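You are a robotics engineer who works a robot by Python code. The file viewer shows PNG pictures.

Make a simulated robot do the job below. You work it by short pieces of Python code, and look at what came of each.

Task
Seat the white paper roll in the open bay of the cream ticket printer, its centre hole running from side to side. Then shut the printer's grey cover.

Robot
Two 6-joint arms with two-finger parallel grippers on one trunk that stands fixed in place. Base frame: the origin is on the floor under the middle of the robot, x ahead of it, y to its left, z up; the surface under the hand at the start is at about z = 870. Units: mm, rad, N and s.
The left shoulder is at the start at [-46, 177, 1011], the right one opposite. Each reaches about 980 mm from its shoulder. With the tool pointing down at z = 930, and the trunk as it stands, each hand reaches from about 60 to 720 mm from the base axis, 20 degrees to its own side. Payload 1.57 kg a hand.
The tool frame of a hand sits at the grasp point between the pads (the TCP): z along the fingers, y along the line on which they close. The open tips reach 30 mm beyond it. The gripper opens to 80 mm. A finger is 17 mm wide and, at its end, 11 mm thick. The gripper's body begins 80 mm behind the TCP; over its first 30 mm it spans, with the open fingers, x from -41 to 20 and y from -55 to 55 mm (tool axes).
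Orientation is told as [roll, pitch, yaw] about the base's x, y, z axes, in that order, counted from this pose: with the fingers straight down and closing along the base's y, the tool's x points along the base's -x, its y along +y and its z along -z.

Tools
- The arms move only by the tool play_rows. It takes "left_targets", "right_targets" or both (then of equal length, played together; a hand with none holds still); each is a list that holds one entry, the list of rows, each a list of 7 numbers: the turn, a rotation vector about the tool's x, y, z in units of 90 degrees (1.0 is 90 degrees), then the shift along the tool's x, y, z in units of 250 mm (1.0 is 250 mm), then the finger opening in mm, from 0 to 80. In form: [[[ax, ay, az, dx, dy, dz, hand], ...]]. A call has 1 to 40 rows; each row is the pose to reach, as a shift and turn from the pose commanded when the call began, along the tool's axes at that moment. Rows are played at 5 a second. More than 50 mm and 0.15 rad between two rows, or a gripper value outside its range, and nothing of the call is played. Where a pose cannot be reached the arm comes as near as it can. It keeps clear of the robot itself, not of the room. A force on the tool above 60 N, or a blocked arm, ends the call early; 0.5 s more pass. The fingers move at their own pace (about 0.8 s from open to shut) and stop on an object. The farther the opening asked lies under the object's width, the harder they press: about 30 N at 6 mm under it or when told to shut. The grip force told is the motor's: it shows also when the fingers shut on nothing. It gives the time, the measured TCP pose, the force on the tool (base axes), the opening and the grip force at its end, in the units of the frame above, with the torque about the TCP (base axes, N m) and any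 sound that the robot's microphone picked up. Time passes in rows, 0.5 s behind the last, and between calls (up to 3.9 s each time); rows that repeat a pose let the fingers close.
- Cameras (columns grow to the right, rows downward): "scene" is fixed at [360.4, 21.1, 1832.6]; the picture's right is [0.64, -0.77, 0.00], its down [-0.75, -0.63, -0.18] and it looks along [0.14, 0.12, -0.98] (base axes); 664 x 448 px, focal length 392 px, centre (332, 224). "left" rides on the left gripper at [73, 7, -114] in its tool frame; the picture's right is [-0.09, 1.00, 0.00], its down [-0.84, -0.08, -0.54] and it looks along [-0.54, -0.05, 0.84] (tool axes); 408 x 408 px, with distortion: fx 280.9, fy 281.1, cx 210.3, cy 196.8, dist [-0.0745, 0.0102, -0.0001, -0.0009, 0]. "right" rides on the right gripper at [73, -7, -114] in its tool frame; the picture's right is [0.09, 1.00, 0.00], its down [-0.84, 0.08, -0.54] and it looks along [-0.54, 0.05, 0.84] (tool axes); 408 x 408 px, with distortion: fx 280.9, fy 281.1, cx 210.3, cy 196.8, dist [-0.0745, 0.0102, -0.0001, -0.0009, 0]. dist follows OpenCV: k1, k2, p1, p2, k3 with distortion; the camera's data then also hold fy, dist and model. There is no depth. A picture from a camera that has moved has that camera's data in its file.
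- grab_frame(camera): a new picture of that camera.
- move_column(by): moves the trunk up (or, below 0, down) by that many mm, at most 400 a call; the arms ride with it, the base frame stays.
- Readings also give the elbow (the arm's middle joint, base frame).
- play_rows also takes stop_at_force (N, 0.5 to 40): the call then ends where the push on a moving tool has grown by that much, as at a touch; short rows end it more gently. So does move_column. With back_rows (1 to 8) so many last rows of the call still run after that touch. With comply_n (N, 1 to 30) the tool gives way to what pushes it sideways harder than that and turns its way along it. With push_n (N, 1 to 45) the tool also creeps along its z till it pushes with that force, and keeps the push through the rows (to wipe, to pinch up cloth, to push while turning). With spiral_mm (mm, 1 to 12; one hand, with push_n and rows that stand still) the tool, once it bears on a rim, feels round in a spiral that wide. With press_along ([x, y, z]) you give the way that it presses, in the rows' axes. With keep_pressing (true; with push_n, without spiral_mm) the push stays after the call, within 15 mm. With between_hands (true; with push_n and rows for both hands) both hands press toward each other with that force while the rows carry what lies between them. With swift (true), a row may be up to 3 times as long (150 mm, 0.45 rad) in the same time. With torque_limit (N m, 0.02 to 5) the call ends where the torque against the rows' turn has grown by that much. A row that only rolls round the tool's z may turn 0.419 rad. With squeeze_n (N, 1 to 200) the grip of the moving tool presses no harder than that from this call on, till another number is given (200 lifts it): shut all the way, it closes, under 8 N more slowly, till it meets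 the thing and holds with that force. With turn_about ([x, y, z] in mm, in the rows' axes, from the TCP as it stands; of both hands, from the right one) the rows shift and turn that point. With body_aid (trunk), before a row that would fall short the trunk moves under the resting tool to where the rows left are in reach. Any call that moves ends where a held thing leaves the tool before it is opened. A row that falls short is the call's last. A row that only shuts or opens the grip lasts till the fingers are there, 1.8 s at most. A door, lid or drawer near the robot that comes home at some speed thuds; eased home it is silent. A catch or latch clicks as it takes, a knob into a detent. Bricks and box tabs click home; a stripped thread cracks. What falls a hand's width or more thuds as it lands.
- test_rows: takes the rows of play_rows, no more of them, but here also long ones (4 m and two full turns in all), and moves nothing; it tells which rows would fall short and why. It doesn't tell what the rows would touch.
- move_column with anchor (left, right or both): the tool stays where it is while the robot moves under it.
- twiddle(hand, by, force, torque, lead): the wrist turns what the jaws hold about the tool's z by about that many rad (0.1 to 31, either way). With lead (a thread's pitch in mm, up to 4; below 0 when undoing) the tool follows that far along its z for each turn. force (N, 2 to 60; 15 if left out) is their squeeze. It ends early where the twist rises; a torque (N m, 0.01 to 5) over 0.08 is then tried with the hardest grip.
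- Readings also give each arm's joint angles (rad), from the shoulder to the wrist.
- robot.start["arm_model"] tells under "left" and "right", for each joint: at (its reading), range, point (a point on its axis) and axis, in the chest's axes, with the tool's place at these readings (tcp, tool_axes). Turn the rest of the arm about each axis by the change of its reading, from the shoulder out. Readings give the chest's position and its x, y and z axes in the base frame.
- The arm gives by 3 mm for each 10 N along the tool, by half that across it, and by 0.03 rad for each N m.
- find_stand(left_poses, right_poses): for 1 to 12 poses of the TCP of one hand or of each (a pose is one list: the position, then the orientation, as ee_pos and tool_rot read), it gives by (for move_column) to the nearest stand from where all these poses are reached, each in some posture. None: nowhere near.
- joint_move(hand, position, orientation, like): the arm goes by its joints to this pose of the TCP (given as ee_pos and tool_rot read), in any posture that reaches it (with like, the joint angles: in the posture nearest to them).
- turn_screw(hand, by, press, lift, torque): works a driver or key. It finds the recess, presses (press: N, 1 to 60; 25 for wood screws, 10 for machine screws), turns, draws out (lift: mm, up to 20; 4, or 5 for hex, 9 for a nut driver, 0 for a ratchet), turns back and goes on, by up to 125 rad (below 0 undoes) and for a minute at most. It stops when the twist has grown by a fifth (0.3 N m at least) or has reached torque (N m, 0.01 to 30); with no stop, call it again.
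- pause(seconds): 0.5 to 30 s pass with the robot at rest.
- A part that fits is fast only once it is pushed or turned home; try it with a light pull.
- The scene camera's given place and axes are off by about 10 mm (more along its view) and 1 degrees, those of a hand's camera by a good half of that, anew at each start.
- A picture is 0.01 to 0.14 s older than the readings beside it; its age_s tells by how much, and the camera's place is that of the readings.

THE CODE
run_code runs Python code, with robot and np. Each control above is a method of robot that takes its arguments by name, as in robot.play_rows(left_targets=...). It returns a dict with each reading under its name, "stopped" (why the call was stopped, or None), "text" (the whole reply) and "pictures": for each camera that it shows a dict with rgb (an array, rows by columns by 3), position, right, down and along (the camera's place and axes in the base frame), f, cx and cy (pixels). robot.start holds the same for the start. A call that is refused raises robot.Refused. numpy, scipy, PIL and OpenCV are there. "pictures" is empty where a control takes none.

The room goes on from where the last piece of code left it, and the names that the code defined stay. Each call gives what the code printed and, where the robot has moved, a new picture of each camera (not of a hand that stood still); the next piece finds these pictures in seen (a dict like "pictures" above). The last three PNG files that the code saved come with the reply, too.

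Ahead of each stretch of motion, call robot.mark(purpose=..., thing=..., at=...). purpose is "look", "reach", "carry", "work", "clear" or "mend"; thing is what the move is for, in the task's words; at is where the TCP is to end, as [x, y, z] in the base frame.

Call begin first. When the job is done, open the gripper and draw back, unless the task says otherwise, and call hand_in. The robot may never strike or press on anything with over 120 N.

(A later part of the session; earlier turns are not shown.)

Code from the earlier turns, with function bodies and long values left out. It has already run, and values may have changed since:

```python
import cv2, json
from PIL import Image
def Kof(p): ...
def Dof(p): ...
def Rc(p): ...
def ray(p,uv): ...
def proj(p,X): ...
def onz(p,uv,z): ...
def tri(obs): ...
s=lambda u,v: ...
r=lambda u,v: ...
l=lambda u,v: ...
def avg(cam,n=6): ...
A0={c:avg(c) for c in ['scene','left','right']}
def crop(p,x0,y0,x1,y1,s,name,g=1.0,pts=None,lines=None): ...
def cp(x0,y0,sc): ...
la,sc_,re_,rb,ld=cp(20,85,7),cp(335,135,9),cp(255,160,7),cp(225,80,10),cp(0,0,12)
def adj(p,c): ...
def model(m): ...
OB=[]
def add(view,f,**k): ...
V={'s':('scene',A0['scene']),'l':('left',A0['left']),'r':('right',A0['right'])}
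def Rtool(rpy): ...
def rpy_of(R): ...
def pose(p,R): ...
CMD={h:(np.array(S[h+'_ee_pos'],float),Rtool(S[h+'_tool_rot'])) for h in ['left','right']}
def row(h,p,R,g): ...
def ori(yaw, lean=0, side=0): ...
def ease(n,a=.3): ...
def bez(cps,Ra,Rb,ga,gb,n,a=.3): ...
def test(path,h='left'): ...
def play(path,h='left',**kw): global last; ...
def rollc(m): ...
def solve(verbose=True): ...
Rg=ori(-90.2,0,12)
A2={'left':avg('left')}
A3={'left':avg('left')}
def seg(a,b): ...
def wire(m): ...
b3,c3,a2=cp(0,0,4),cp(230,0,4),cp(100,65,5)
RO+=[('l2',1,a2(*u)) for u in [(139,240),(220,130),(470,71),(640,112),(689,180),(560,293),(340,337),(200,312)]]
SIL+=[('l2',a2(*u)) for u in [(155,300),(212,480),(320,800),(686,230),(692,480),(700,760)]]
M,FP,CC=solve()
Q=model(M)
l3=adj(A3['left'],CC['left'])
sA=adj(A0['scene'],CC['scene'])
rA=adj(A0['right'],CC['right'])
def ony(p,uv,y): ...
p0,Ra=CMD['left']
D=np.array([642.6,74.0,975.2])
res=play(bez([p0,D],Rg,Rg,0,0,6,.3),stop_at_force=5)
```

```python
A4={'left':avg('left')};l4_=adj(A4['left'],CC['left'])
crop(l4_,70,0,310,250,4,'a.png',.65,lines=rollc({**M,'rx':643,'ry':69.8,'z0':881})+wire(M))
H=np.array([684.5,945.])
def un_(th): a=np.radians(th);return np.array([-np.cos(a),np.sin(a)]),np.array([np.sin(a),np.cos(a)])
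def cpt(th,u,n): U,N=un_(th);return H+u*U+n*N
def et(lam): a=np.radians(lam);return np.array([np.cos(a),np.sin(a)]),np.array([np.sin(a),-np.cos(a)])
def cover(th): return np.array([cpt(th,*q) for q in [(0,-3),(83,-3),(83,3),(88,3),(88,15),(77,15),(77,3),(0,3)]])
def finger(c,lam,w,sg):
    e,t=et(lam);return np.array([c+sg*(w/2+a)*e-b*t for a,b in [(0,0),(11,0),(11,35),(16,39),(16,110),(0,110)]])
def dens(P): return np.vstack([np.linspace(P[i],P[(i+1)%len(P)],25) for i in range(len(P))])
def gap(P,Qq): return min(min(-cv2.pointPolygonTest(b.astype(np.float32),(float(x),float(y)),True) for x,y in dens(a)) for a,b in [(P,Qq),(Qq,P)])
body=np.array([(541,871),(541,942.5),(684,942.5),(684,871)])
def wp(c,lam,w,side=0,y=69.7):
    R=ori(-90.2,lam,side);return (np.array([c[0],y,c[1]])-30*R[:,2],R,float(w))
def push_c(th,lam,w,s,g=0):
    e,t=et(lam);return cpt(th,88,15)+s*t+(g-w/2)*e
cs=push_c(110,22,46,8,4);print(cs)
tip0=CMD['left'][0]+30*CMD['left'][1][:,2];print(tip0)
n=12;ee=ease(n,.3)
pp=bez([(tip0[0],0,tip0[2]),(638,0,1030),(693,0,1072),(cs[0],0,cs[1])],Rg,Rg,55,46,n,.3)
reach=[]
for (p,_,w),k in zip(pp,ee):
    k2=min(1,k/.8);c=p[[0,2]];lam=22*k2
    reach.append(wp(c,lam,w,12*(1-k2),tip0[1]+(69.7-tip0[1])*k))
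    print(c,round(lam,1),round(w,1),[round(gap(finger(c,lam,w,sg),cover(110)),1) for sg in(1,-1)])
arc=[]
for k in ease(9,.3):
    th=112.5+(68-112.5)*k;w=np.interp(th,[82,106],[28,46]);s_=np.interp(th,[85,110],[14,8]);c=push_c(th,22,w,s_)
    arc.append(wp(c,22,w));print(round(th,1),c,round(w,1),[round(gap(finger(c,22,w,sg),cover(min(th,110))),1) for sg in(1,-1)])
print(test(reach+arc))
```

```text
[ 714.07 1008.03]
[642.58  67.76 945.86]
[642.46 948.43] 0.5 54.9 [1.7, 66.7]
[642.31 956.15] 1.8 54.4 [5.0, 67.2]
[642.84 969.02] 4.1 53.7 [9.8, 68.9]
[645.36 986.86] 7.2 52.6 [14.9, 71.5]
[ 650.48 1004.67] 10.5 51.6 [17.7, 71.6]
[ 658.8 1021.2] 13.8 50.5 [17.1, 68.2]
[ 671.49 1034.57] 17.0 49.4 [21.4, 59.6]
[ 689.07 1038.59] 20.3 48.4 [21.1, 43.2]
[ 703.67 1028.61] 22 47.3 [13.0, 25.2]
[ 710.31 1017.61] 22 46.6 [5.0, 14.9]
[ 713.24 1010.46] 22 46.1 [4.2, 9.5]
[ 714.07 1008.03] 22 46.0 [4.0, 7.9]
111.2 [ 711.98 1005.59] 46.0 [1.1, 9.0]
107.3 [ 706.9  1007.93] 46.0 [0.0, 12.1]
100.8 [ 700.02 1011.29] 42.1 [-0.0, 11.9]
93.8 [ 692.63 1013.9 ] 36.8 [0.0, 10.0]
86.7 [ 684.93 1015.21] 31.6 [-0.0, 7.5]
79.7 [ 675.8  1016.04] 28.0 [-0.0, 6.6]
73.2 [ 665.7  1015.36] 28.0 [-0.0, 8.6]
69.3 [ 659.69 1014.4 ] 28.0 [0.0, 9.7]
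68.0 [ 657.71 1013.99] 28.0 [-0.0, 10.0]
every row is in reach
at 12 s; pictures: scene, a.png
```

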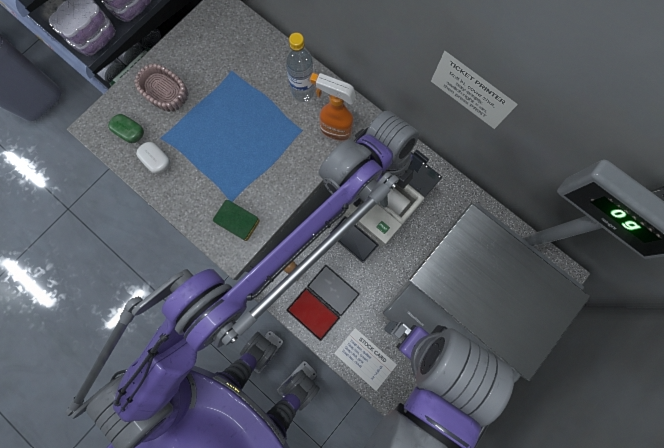

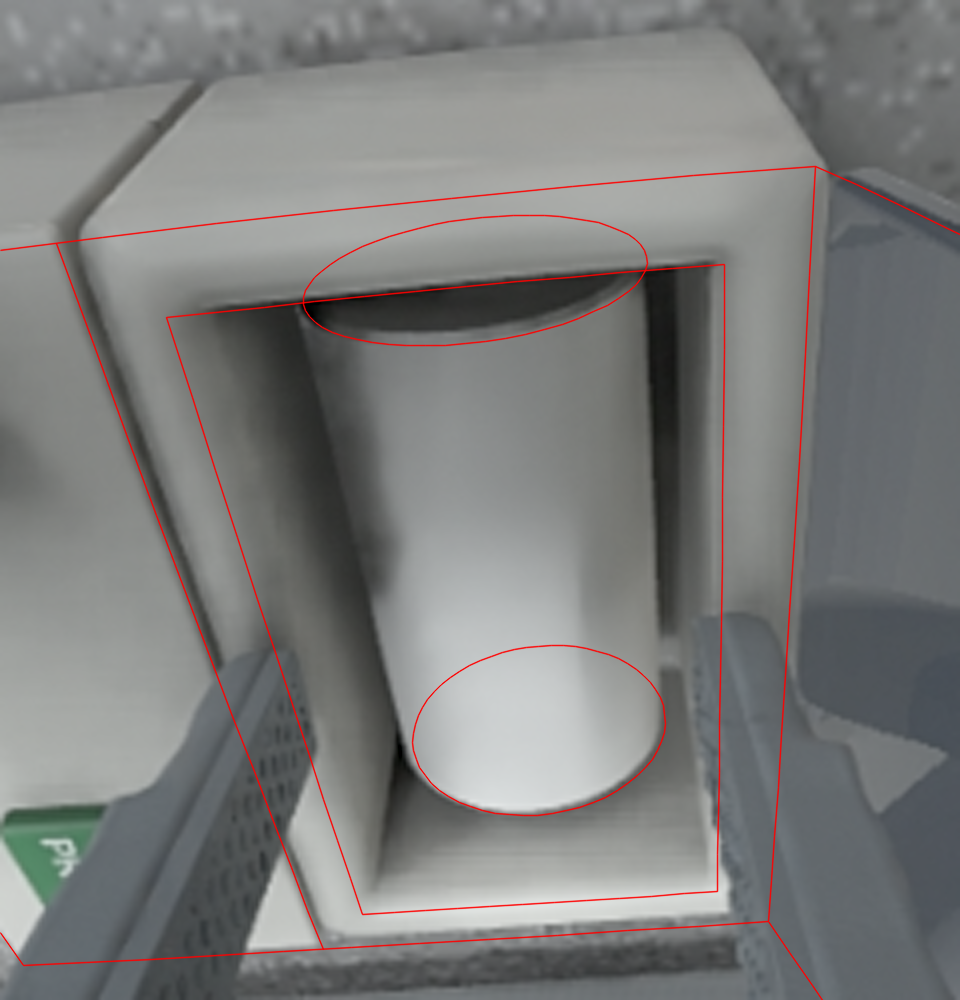

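```python
robot.mark(purpose='reach',thing="printer's grey cover",at=reach[-1][0].tolist())
res=play(reach)
def cov3(th,y): P=cover(th);P=np.vstack([P,P[:1]]);return np.c_[P[:,0],np.full(len(P),y),P[:,1]]
def plate(th):
    q=[(cpt(th,u,3),y) for u,y in [(0,133.8),(83,133.8),(83,5.8),(0,5.8),(0,133.8)]];q=[np.array([a[0],y,a[1]]) for a,y in q]
    return np.vstack([seg(a,b) for a,b in zip(q[:-1],q[1:])])
l5=adj(avg('left',3),CC['left']);crop(l5,0,0,408,330,3,'a.png',.65,lines=[cov3(110,87.5),plate(110)])
```

```text
t: 14.7
left_ee_pos: [703.5, 67.7, 1035.7]
left_tool_rot: [0.387, 0.001, -1.572]
left_contact_force: [0.2, 0.1, -0.5]
left_wrist_torque: [-0.01, 0.01, -0.04]
left_gripper_width: 46.3
left_finger_force: 0.1
left_joint angles: [-0.169, 0.737, 0.0, 1.4, -0.094, 1.068, -1.379]
left_elbow: [209.8, 138.2, 1233.7]
right_ee_pos: [394.0, -127.7, 1202.4]
right_tool_rot: [0.0, 0.0, 0.0]
right_contact_force: [-0.8, 0.7, 0.1]
right_wrist_torque: [-0.02, 0.01, 0.0]
right_gripper_width: 80.0
right_finger_force: 0.1
right_joint angles: [-0.127, -0.016, 0.0, 1.183, -0.016, 1.447, 0.127]
right_elbow: [-8.3, -175.5, 1353.0]
left joints allow a turn about the tool's z of: [1.571, -4.363]
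trunk travel left (down, up): [-292.0, 36.0]
chest position: [-74.7, 0.6, 1014.7]
chest axes: [[0.9922, 0.0, -0.1245], [0.0, 1.0, 0.0], [0.1245, 0.0, 0.9922]]
aim [ 702.84   69.74 1035.84] [0.384, 0.0, -1.574]
at 15 s; pictures: scene, left, a.png
```

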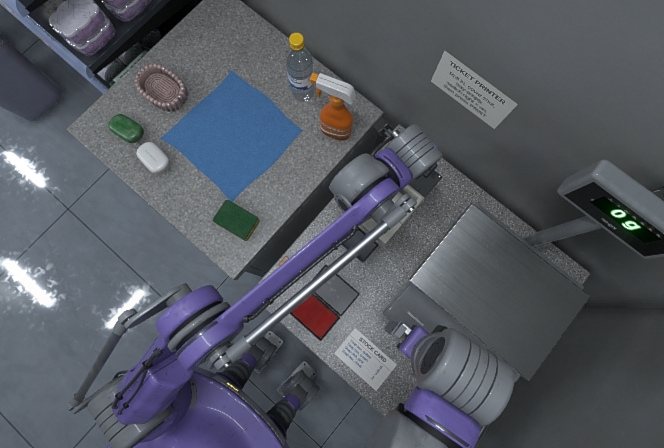

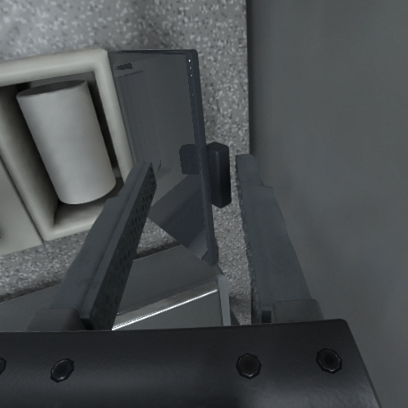

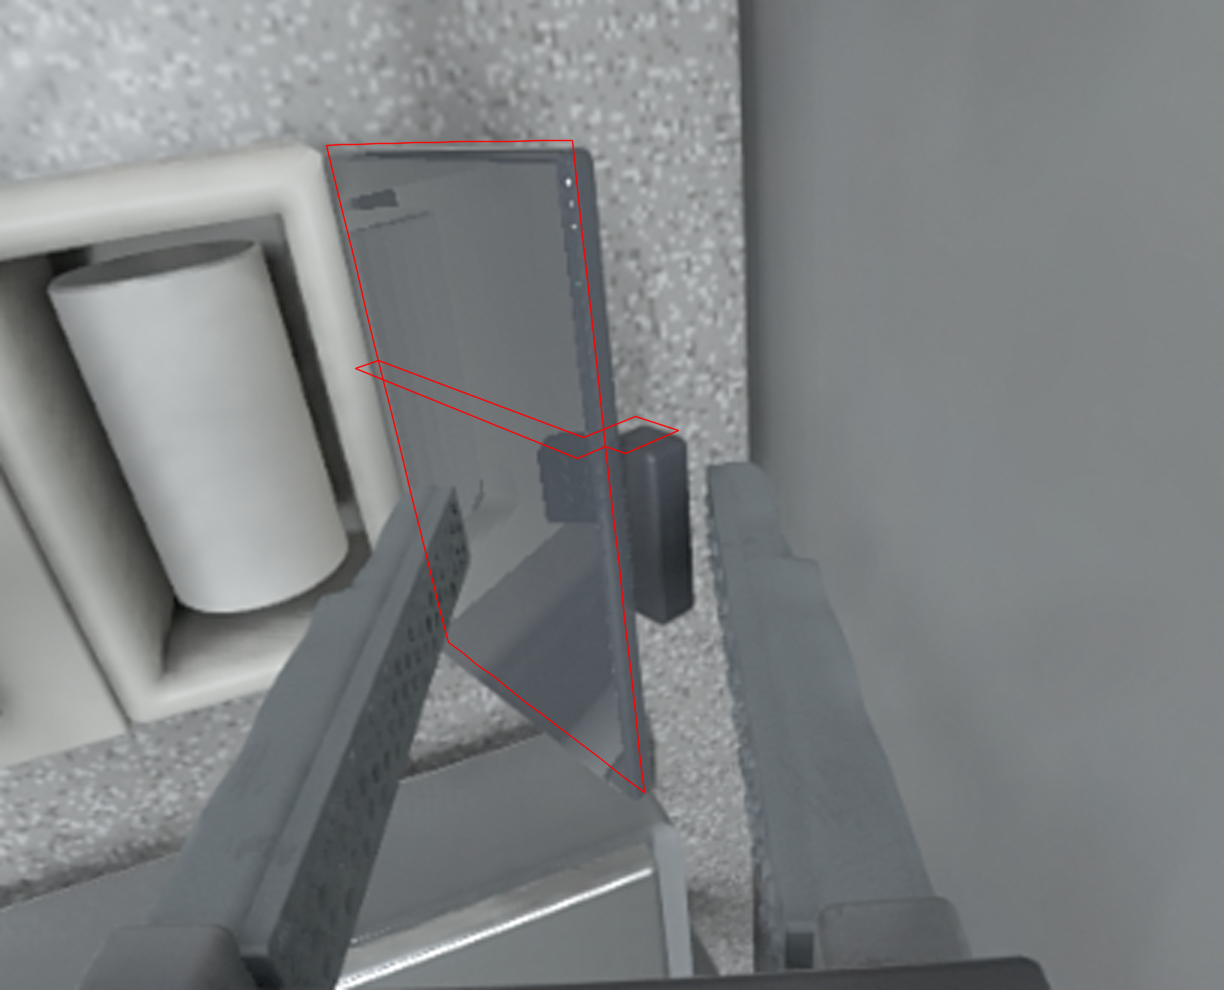

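```python
robot.mark(purpose='work',thing="printer's grey cover",at=arc[-1][0].tolist())
res=play(arc,stop_at_force=10)
l6=adj(avg('left',3),CC['left']);crop(l6,0,0,408,330,3,'a.png',.65,lines=[cov3(68,87.5),plate(68)])
```

```text
t: 17.7
left_ee_pos: [647.8, 69.4, 1040.7]
left_tool_rot: [0.386, -0.007, -1.571]
left_contact_force: [-0.4, 1.4, 0.1]
left_wrist_torque: [0.01, -0.02, 0.02]
left_gripper_width: 28.0
left_finger_force: 0.2
left_joint angles: [-0.182, 0.515, 0.0, 1.541, -0.094, 1.068, -1.365]
left_elbow: [155.9, 145.3, 1286.7]
right_ee_pos: [393.9, -127.7, 1202.4]
right_tool_rot: [0.0, 0.0, 0.0]
right_contact_force: [-0.6, 0.2, -0.3]
right_wrist_torque: [0.0, -0.01, -0.01]
right_gripper_width: 80.0
right_finger_force: 0.0
right_joint angles: [-0.127, -0.016, 0.0, 1.183, -0.016, 1.447, 0.127]
right_elbow: [-8.3, -175.5, 1353.0]
left joints allow a turn about the tool's z of: [1.571, -4.363]
trunk travel left (down, up): [-292.0, 36.0]
chest position: [-74.8, 0.6, 1014.7]
chest axes: [[0.9922, 0.0, -0.1245], [0.0, 1.0, 0.0], [0.1245, 0.0, 0.9922]]
aim [ 646.47   69.74 1041.8 ] [0.384, 0.0, -1.574]
at 18 s; pictures: scene, left, a.png
```

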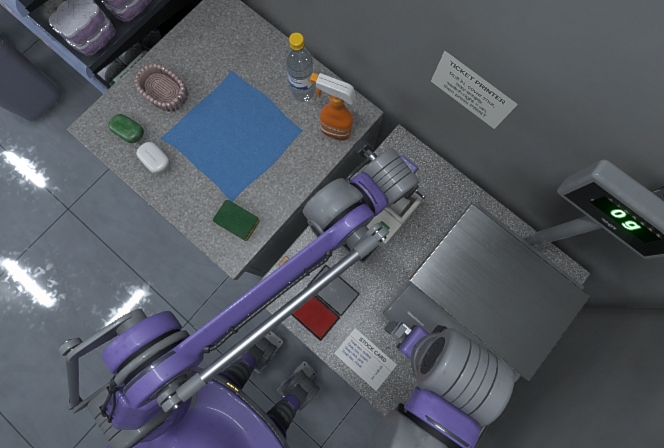

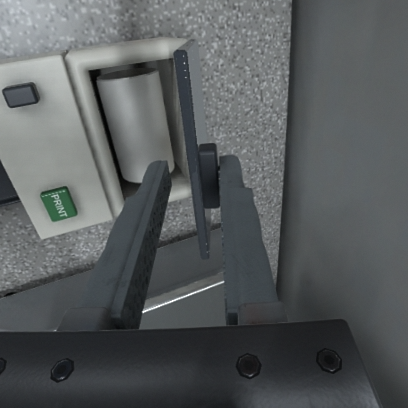

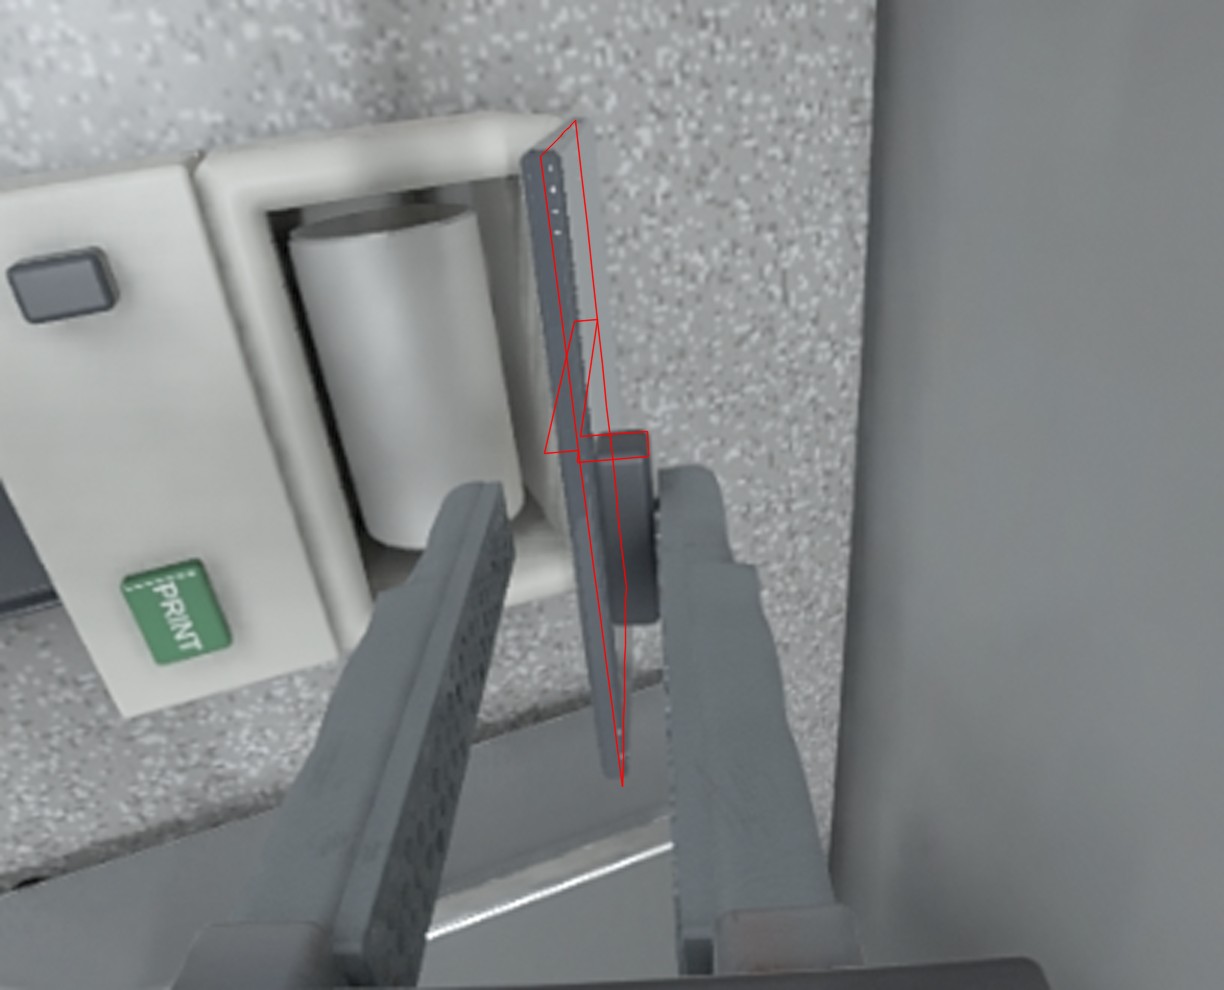

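```python
def push2(th,lam,w,u,dn=0):
    d=np.radians((90-th)-lam);n_=max(3,15-(77-u)*np.tan(min(d,1.5)));e,t=et(lam)
    return cpt(th,u,n_+dn)-w/2*e
arc2=[]
for k in ease(8,.25):
    th=68+(38-68)*k;lam=22+3*k;w=24;u=np.interp(th,[50,68],[69,74]);c=push2(th,lam,w,u)
    arc2.append(wp(c,lam,w));fc=finger(c,lam,w,-1)[0]
    print(round(th,1),c,[round(gap(finger(c,lam,w,sg),cover(th)),1) for sg in(1,-1)],round(np.linalg.norm(fc-H),1))
robot.mark(purpose='work',thing="printer's grey cover",at=arc2[-1][0].tolist())
res=play(arc2,stop_at_force=10)
l7=adj(avg('left',3),CC['left']);crop(l7,0,0,408,330,3,'a.png',.65,lines=[cov3(38,87.5),plate(38)])
```

```text
66.8 [ 658.03 1014.05] [0.0, 5.9] 74.7
63.0 [ 653.51 1011.76] [0.0, 5.6] 75.1
58.0 [ 647.66 1008.17] [0.0, 5.3] 75.6
53.0 [ 642.07 1003.98] [-0.0, 5.1] 76.1
48.0 [636.58 999.69] [-0.0, 5.0] 77.1
43.0 [631.09 995.63] [0.0, 5.1] 78.9
39.2 [627.22 992.22] [-0.0, 5.2] 80.2
38.0 [625.98 991.02] [-0.0, 5.2] 80.6
t: 20.0
left_ee_pos: [614.9, 70.5, 1016.4]
left_tool_rot: [0.435, -0.004, -1.573]
left_contact_force: [-0.4, -0.2, 0.4]
left_wrist_torque: [0.0, 0.0, 0.05]
left_gripper_width: 24.2
left_finger_force: 0.0
left_joint angles: [-0.195, 0.4, 0.0, 1.702, -0.117, 1.023, -1.342]
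left_elbow: [124.1, 149.6, 1309.0]
right_ee_pos: [393.9, -127.7, 1202.4]
right_tool_rot: [0.0, 0.0, 0.0]
right_contact_force: [0.2, 0.7, -0.3]
right_wrist_torque: [0.0, 0.02, 0.02]
right_gripper_width: 80.0
right_finger_force: 0.0
right_joint angles: [-0.127, -0.016, 0.0, 1.183, -0.016, 1.447, 0.127]
right_elbow: [-8.3, -175.5, 1353.0]
left joints allow a turn about the tool's z of: [1.571, -4.363]
trunk travel left (down, up): [-292.0, 36.0]
chest position: [-74.8, 0.6, 1014.7]
chest axes: [[0.9922, 0.0, -0.1245], [0.0, 1.0, 0.0], [0.1245, 0.0, 0.9922]]
aim [ 613.3    69.74 1018.21] [0.436, 0.0, -1.574]
at 20 s; pictures: scene, left, a.png
```

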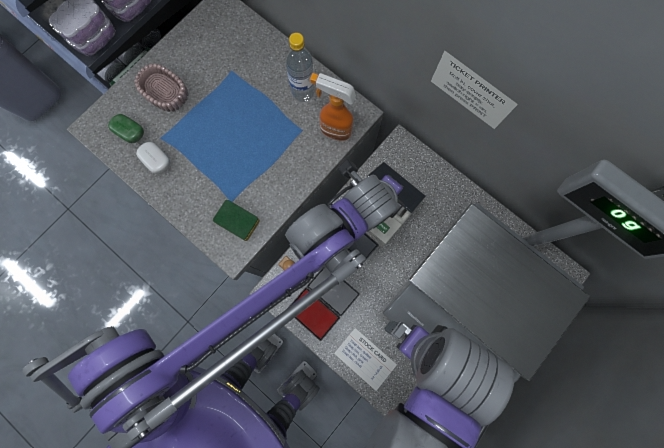

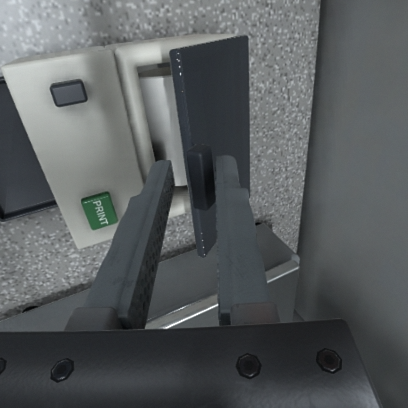

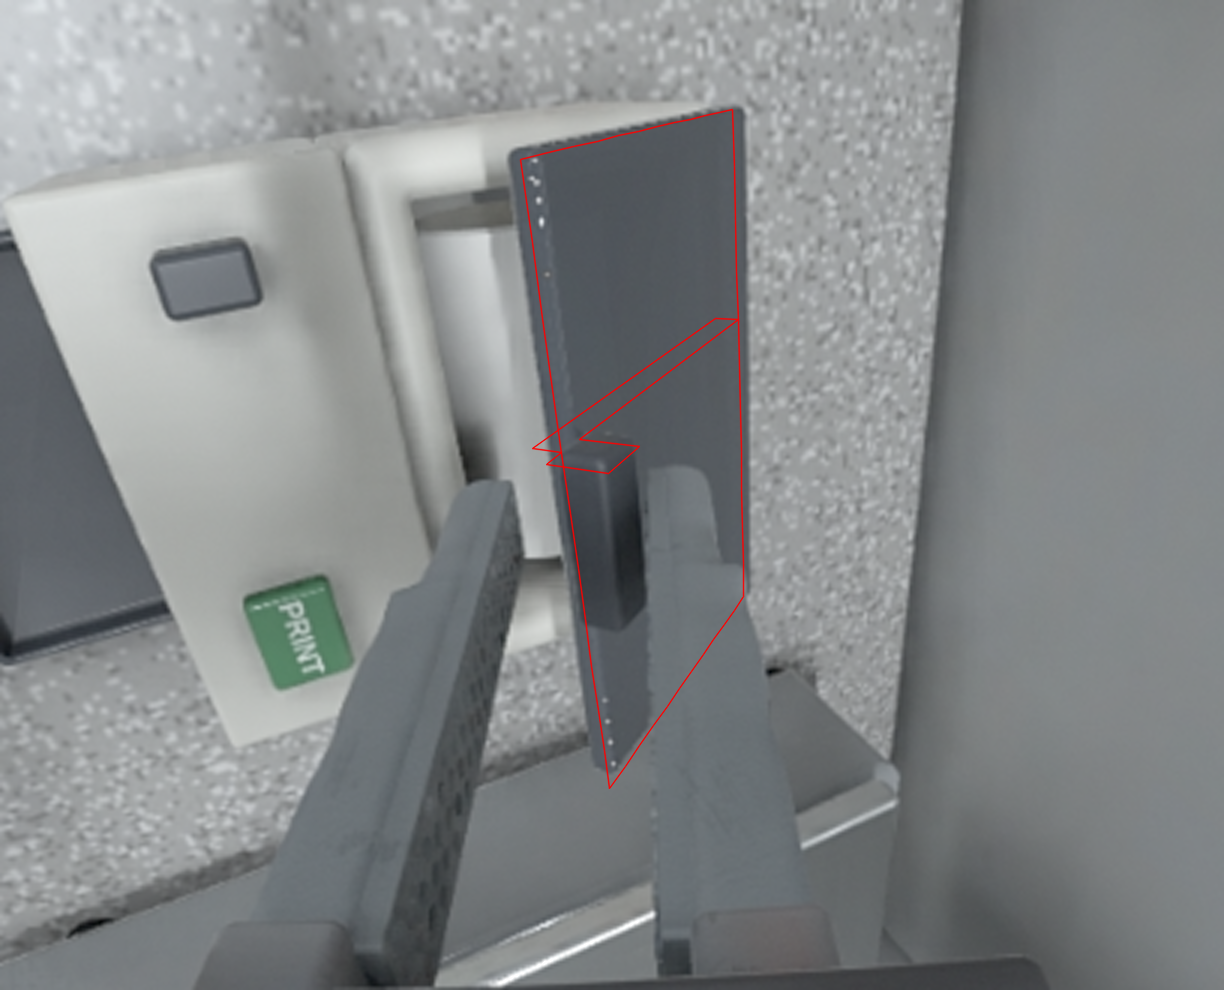

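```python
arc3=[]
ths=[36.5,33,28.5,24,19.5,15,11,7.5,4.5,2.2,.5,-.8,-1.8,-2.5]
for th in ths:
    lam=np.interp(th,[4,38],[0,25]);w=24;u=np.interp(th,[10,38],[71.5,69]);c=push2(th,lam,w,u)
    arc3.append(wp(c,lam,w))
    print(round(th,1),c,[round(gap(finger(c,lam,w,sg),cover(th)),1) for sg in(1,-1)],round(gap(finger(c,lam,w,-1),body),1))
t=test(arc3);print(t)
if 'every row' in t:
    robot.mark(purpose='work',thing="printer's grey cover",at=arc3[-1][0].tolist())
    res=play(arc3,stop_at_force=8)
    l8=adj(avg('left',3),CC['left']);crop(l8,0,0,408,330,3,'a.png',.65,lines=[cov3(0,87.5),plate(0)])
```

```text
36.5 [624.22 989.73] [-0.0, 5.4] 37.9
33 [620.29 986.49] [-0.0, 5.9] 35.6
28.5 [615.63 981.84] [0.0, 6.8] 32.2
24 [611.39 976.53] [-0.0, 7.9] 28.2
19.5 [607.6  970.35] [-0.0, 8.4] 23.3
15 [604.76 964.6 ] [-0.0, 8.4] 18.9
11 [603.02 960.49] [0.0, 8.1] 15.9
7.5 [602.02 956.77] [-0.0, 7.8] 13.2
4.5 [601.46 953.52] [0.0, 7.6] 10.9
2.2 [601.17 950.74] [-0.0, 7.5] 8.2
0.5 [601.03 948.62] [0.0, 7.5] 6.1
-0.8 [600.97 947.  ] [-0.2, 7.3] 4.5
-1.8 [600.94 945.75] [-0.3, 7.1] 3.3
-2.5 [600.94 944.88] [-0.5, 7.0] 2.4
every row is in reach
t: 23.2
left_ee_pos: [601.1, 69.9, 980.0]
left_tool_rot: [0.006, 0.0, -1.573]
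left_contact_force: [0.4, 0.7, 0.5]
left_wrist_torque: [0.02, -0.01, -0.01]
left_gripper_width: 24.2
left_finger_force: 0.1
left_joint angles: [-0.173, 0.656, 0.0, 1.585, -0.023, 1.44, -1.398]
left_elbow: [191.7, 143.2, 1255.6]
right_ee_pos: [393.8, -127.7, 1202.5]
right_tool_rot: [0.0, 0.0, 0.0]
right_contact_force: [0.5, -0.2, -0.7]
right_wrist_torque: [-0.02, -0.01, 0.0]
right_gripper_width: 80.0
right_finger_force: 0.0
right_joint angles: [-0.127, -0.016, 0.0, 1.183, -0.016, 1.447, 0.127]
right_elbow: [-8.3, -175.5, 1353.0]
left joints allow a turn about the tool's z of: [1.571, -4.363]
trunk travel left (down, up): [-292.0, 36.0]
chest position: [-74.9, 0.6, 1014.6]
chest axes: [[0.9922, 0.0, -0.1244], [0.0, 1.0, 0.0], [0.1244, 0.0, 0.9922]]
heard: click
stopped in row 13 (left hand): the force on the tool changed by as much as was asked; the commanded pose now lies on the row's line, as far along as the tool got
aim [600.94  69.7  974.88] [0.0, 0.0, -1.574]
at 23 s; pictures: scene, left, a.png
```

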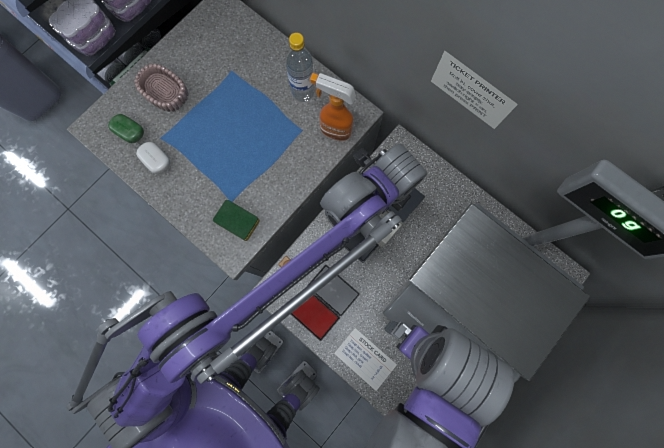

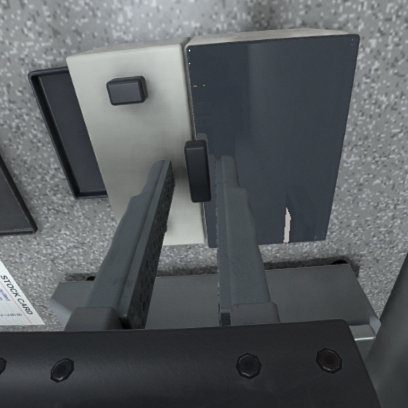

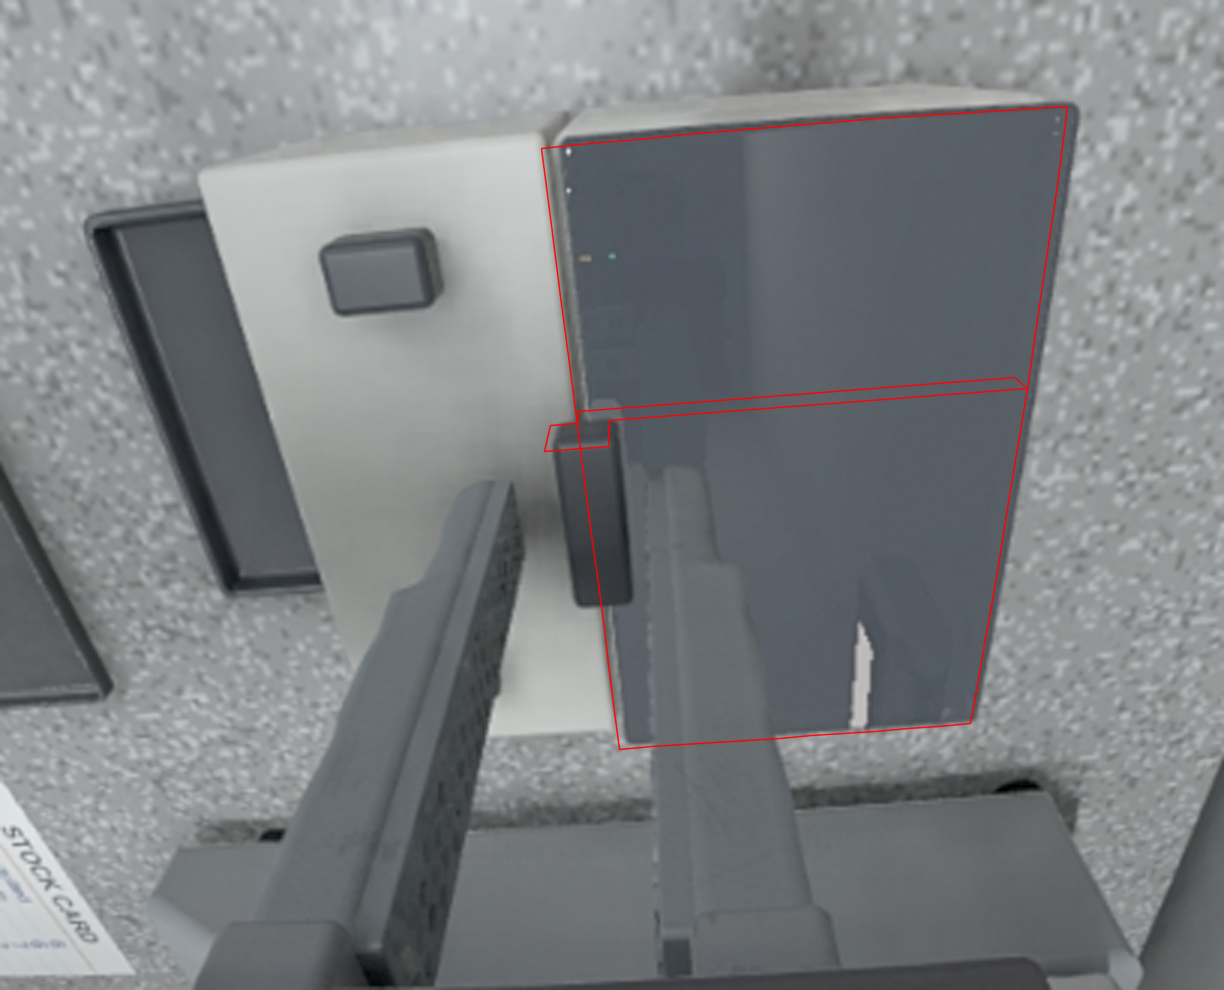

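```python
p0,Ra=CMD['left'];E=np.array([545,185,1120.])
path=bez([p0,p0+[0,0,100],E],Ra,Ra,24,80,9,.3)
robot.mark(purpose='clear',thing="printer's grey cover",at=E.tolist())
res=play(path)
sE=avg('scene');lE=adj(avg('left',3),CC['left']);rE=adj(avg('right'),CC['right'])
crop(lE,150,40,408,260,4,'a.png',.7)
crop(rE,255,160,375,320,6,'b.png',.6)
Image.fromarray(np.hstack([cv2.resize(np.asarray(q['rgb'],np.float32)[115:400,265:465],None,fx=3,fy=3,interpolation=cv2.INTER_CUBIC) for q in (A0['scene'],sE)]).clip(0,255).astype(np.uint8)).save('c.png')
```

```text
t: 25.4
left_ee_pos: [546.2, 184.8, 1119.0]
left_tool_rot: [-0.001, -0.004, -1.57]
left_contact_force: [0.0, 0.7, -0.2]
left_wrist_torque: [0.02, -0.01, -0.01]
left_gripper_width: 78.4
left_finger_force: 0.0
left_joint angles: [0.016, 0.426, 0.0, 1.292, 0.005, 1.447, -1.587]
left_elbow: [137.3, 177.9, 1304.1]
right_ee_pos: [394.0, -127.7, 1202.4]
right_tool_rot: [0.0, 0.0, 0.0]
right_contact_force: [-0.8, -0.6, 0.6]
right_wrist_torque: [-0.01, -0.03, 0.01]
right_gripper_width: 80.0
right_finger_force: 0.0
right_joint angles: [-0.127, -0.016, 0.0, 1.183, -0.016, 1.447, 0.127]
right_elbow: [-8.3, -175.5, 1353.0]
left joints allow a turn about the tool's z of: [1.396, -4.538]
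trunk travel left (down, up): [-292.0, 36.0]
chest position: [-74.7, 0.6, 1014.7]
chest axes: [[0.9922, 0.0, -0.1245], [0.0, 1.0, 0.0], [0.1245, 0.0, 0.9922]]
aim [ 545.  185. 1120.] [0.006, 0.0, -1.573]
at 25 s; pictures: scene, left, a.png, b.png, c.png
```

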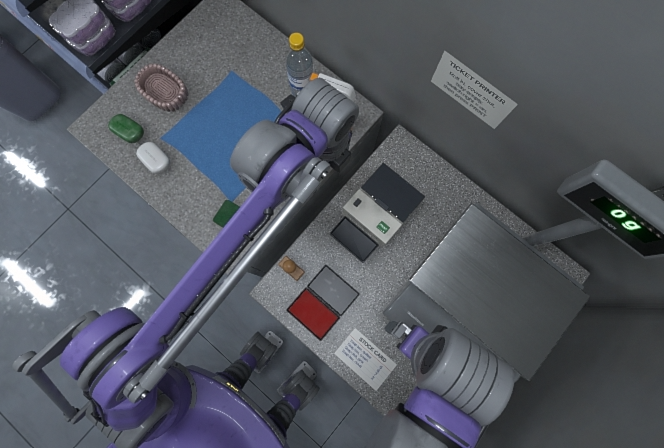

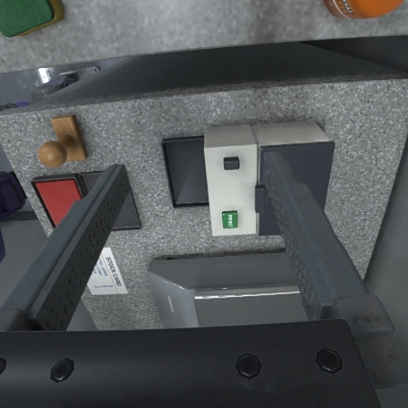

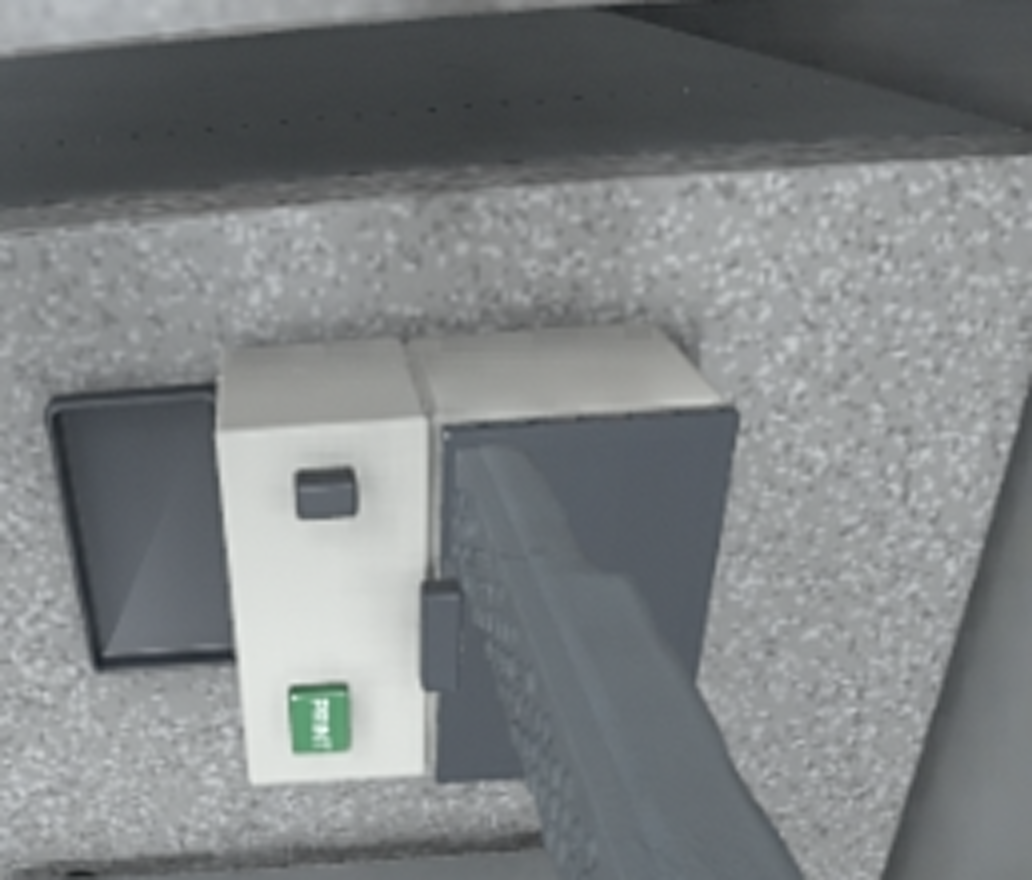

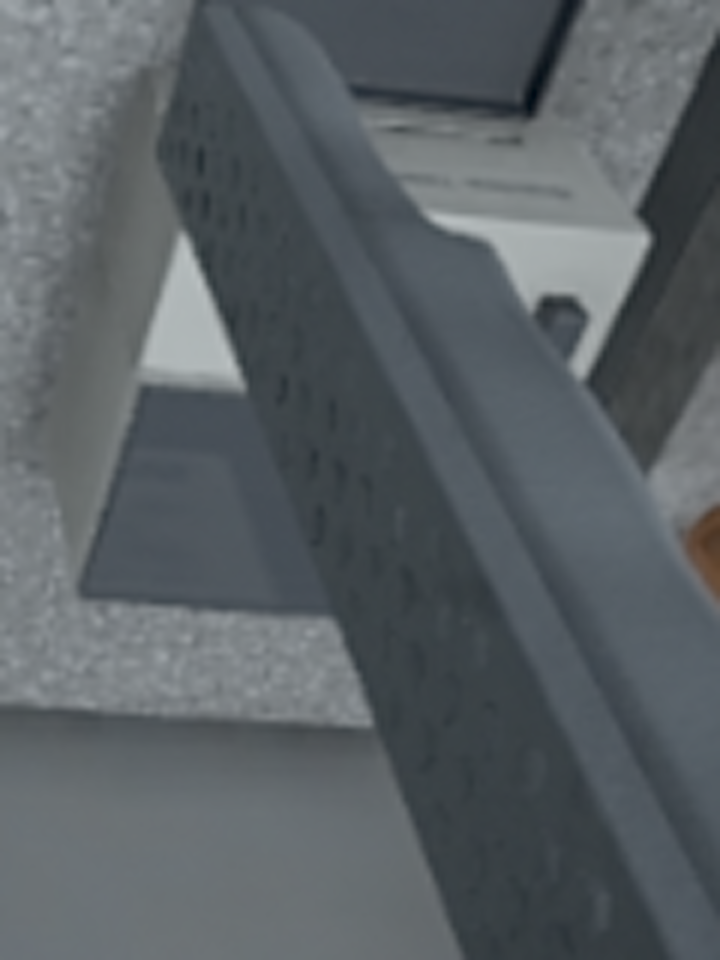

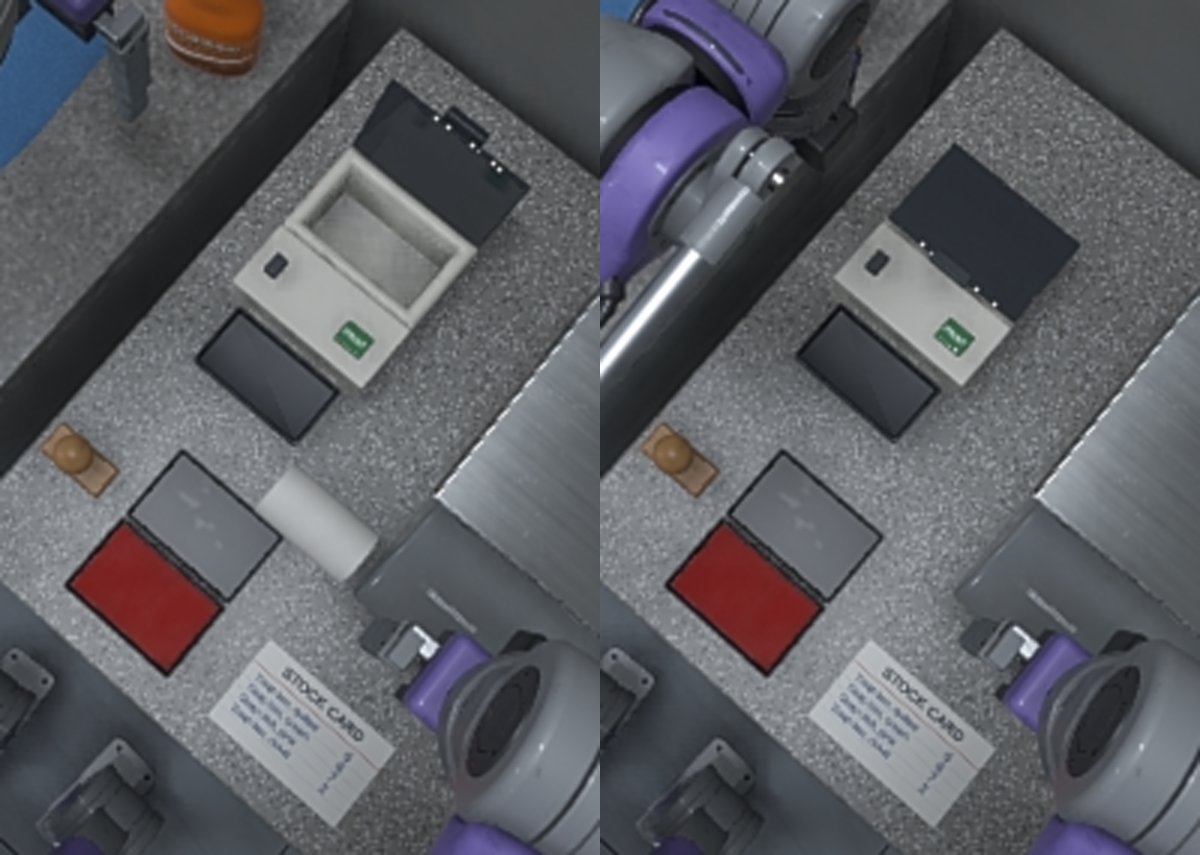

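Request:
hand_in()

```text
Handed in.
```

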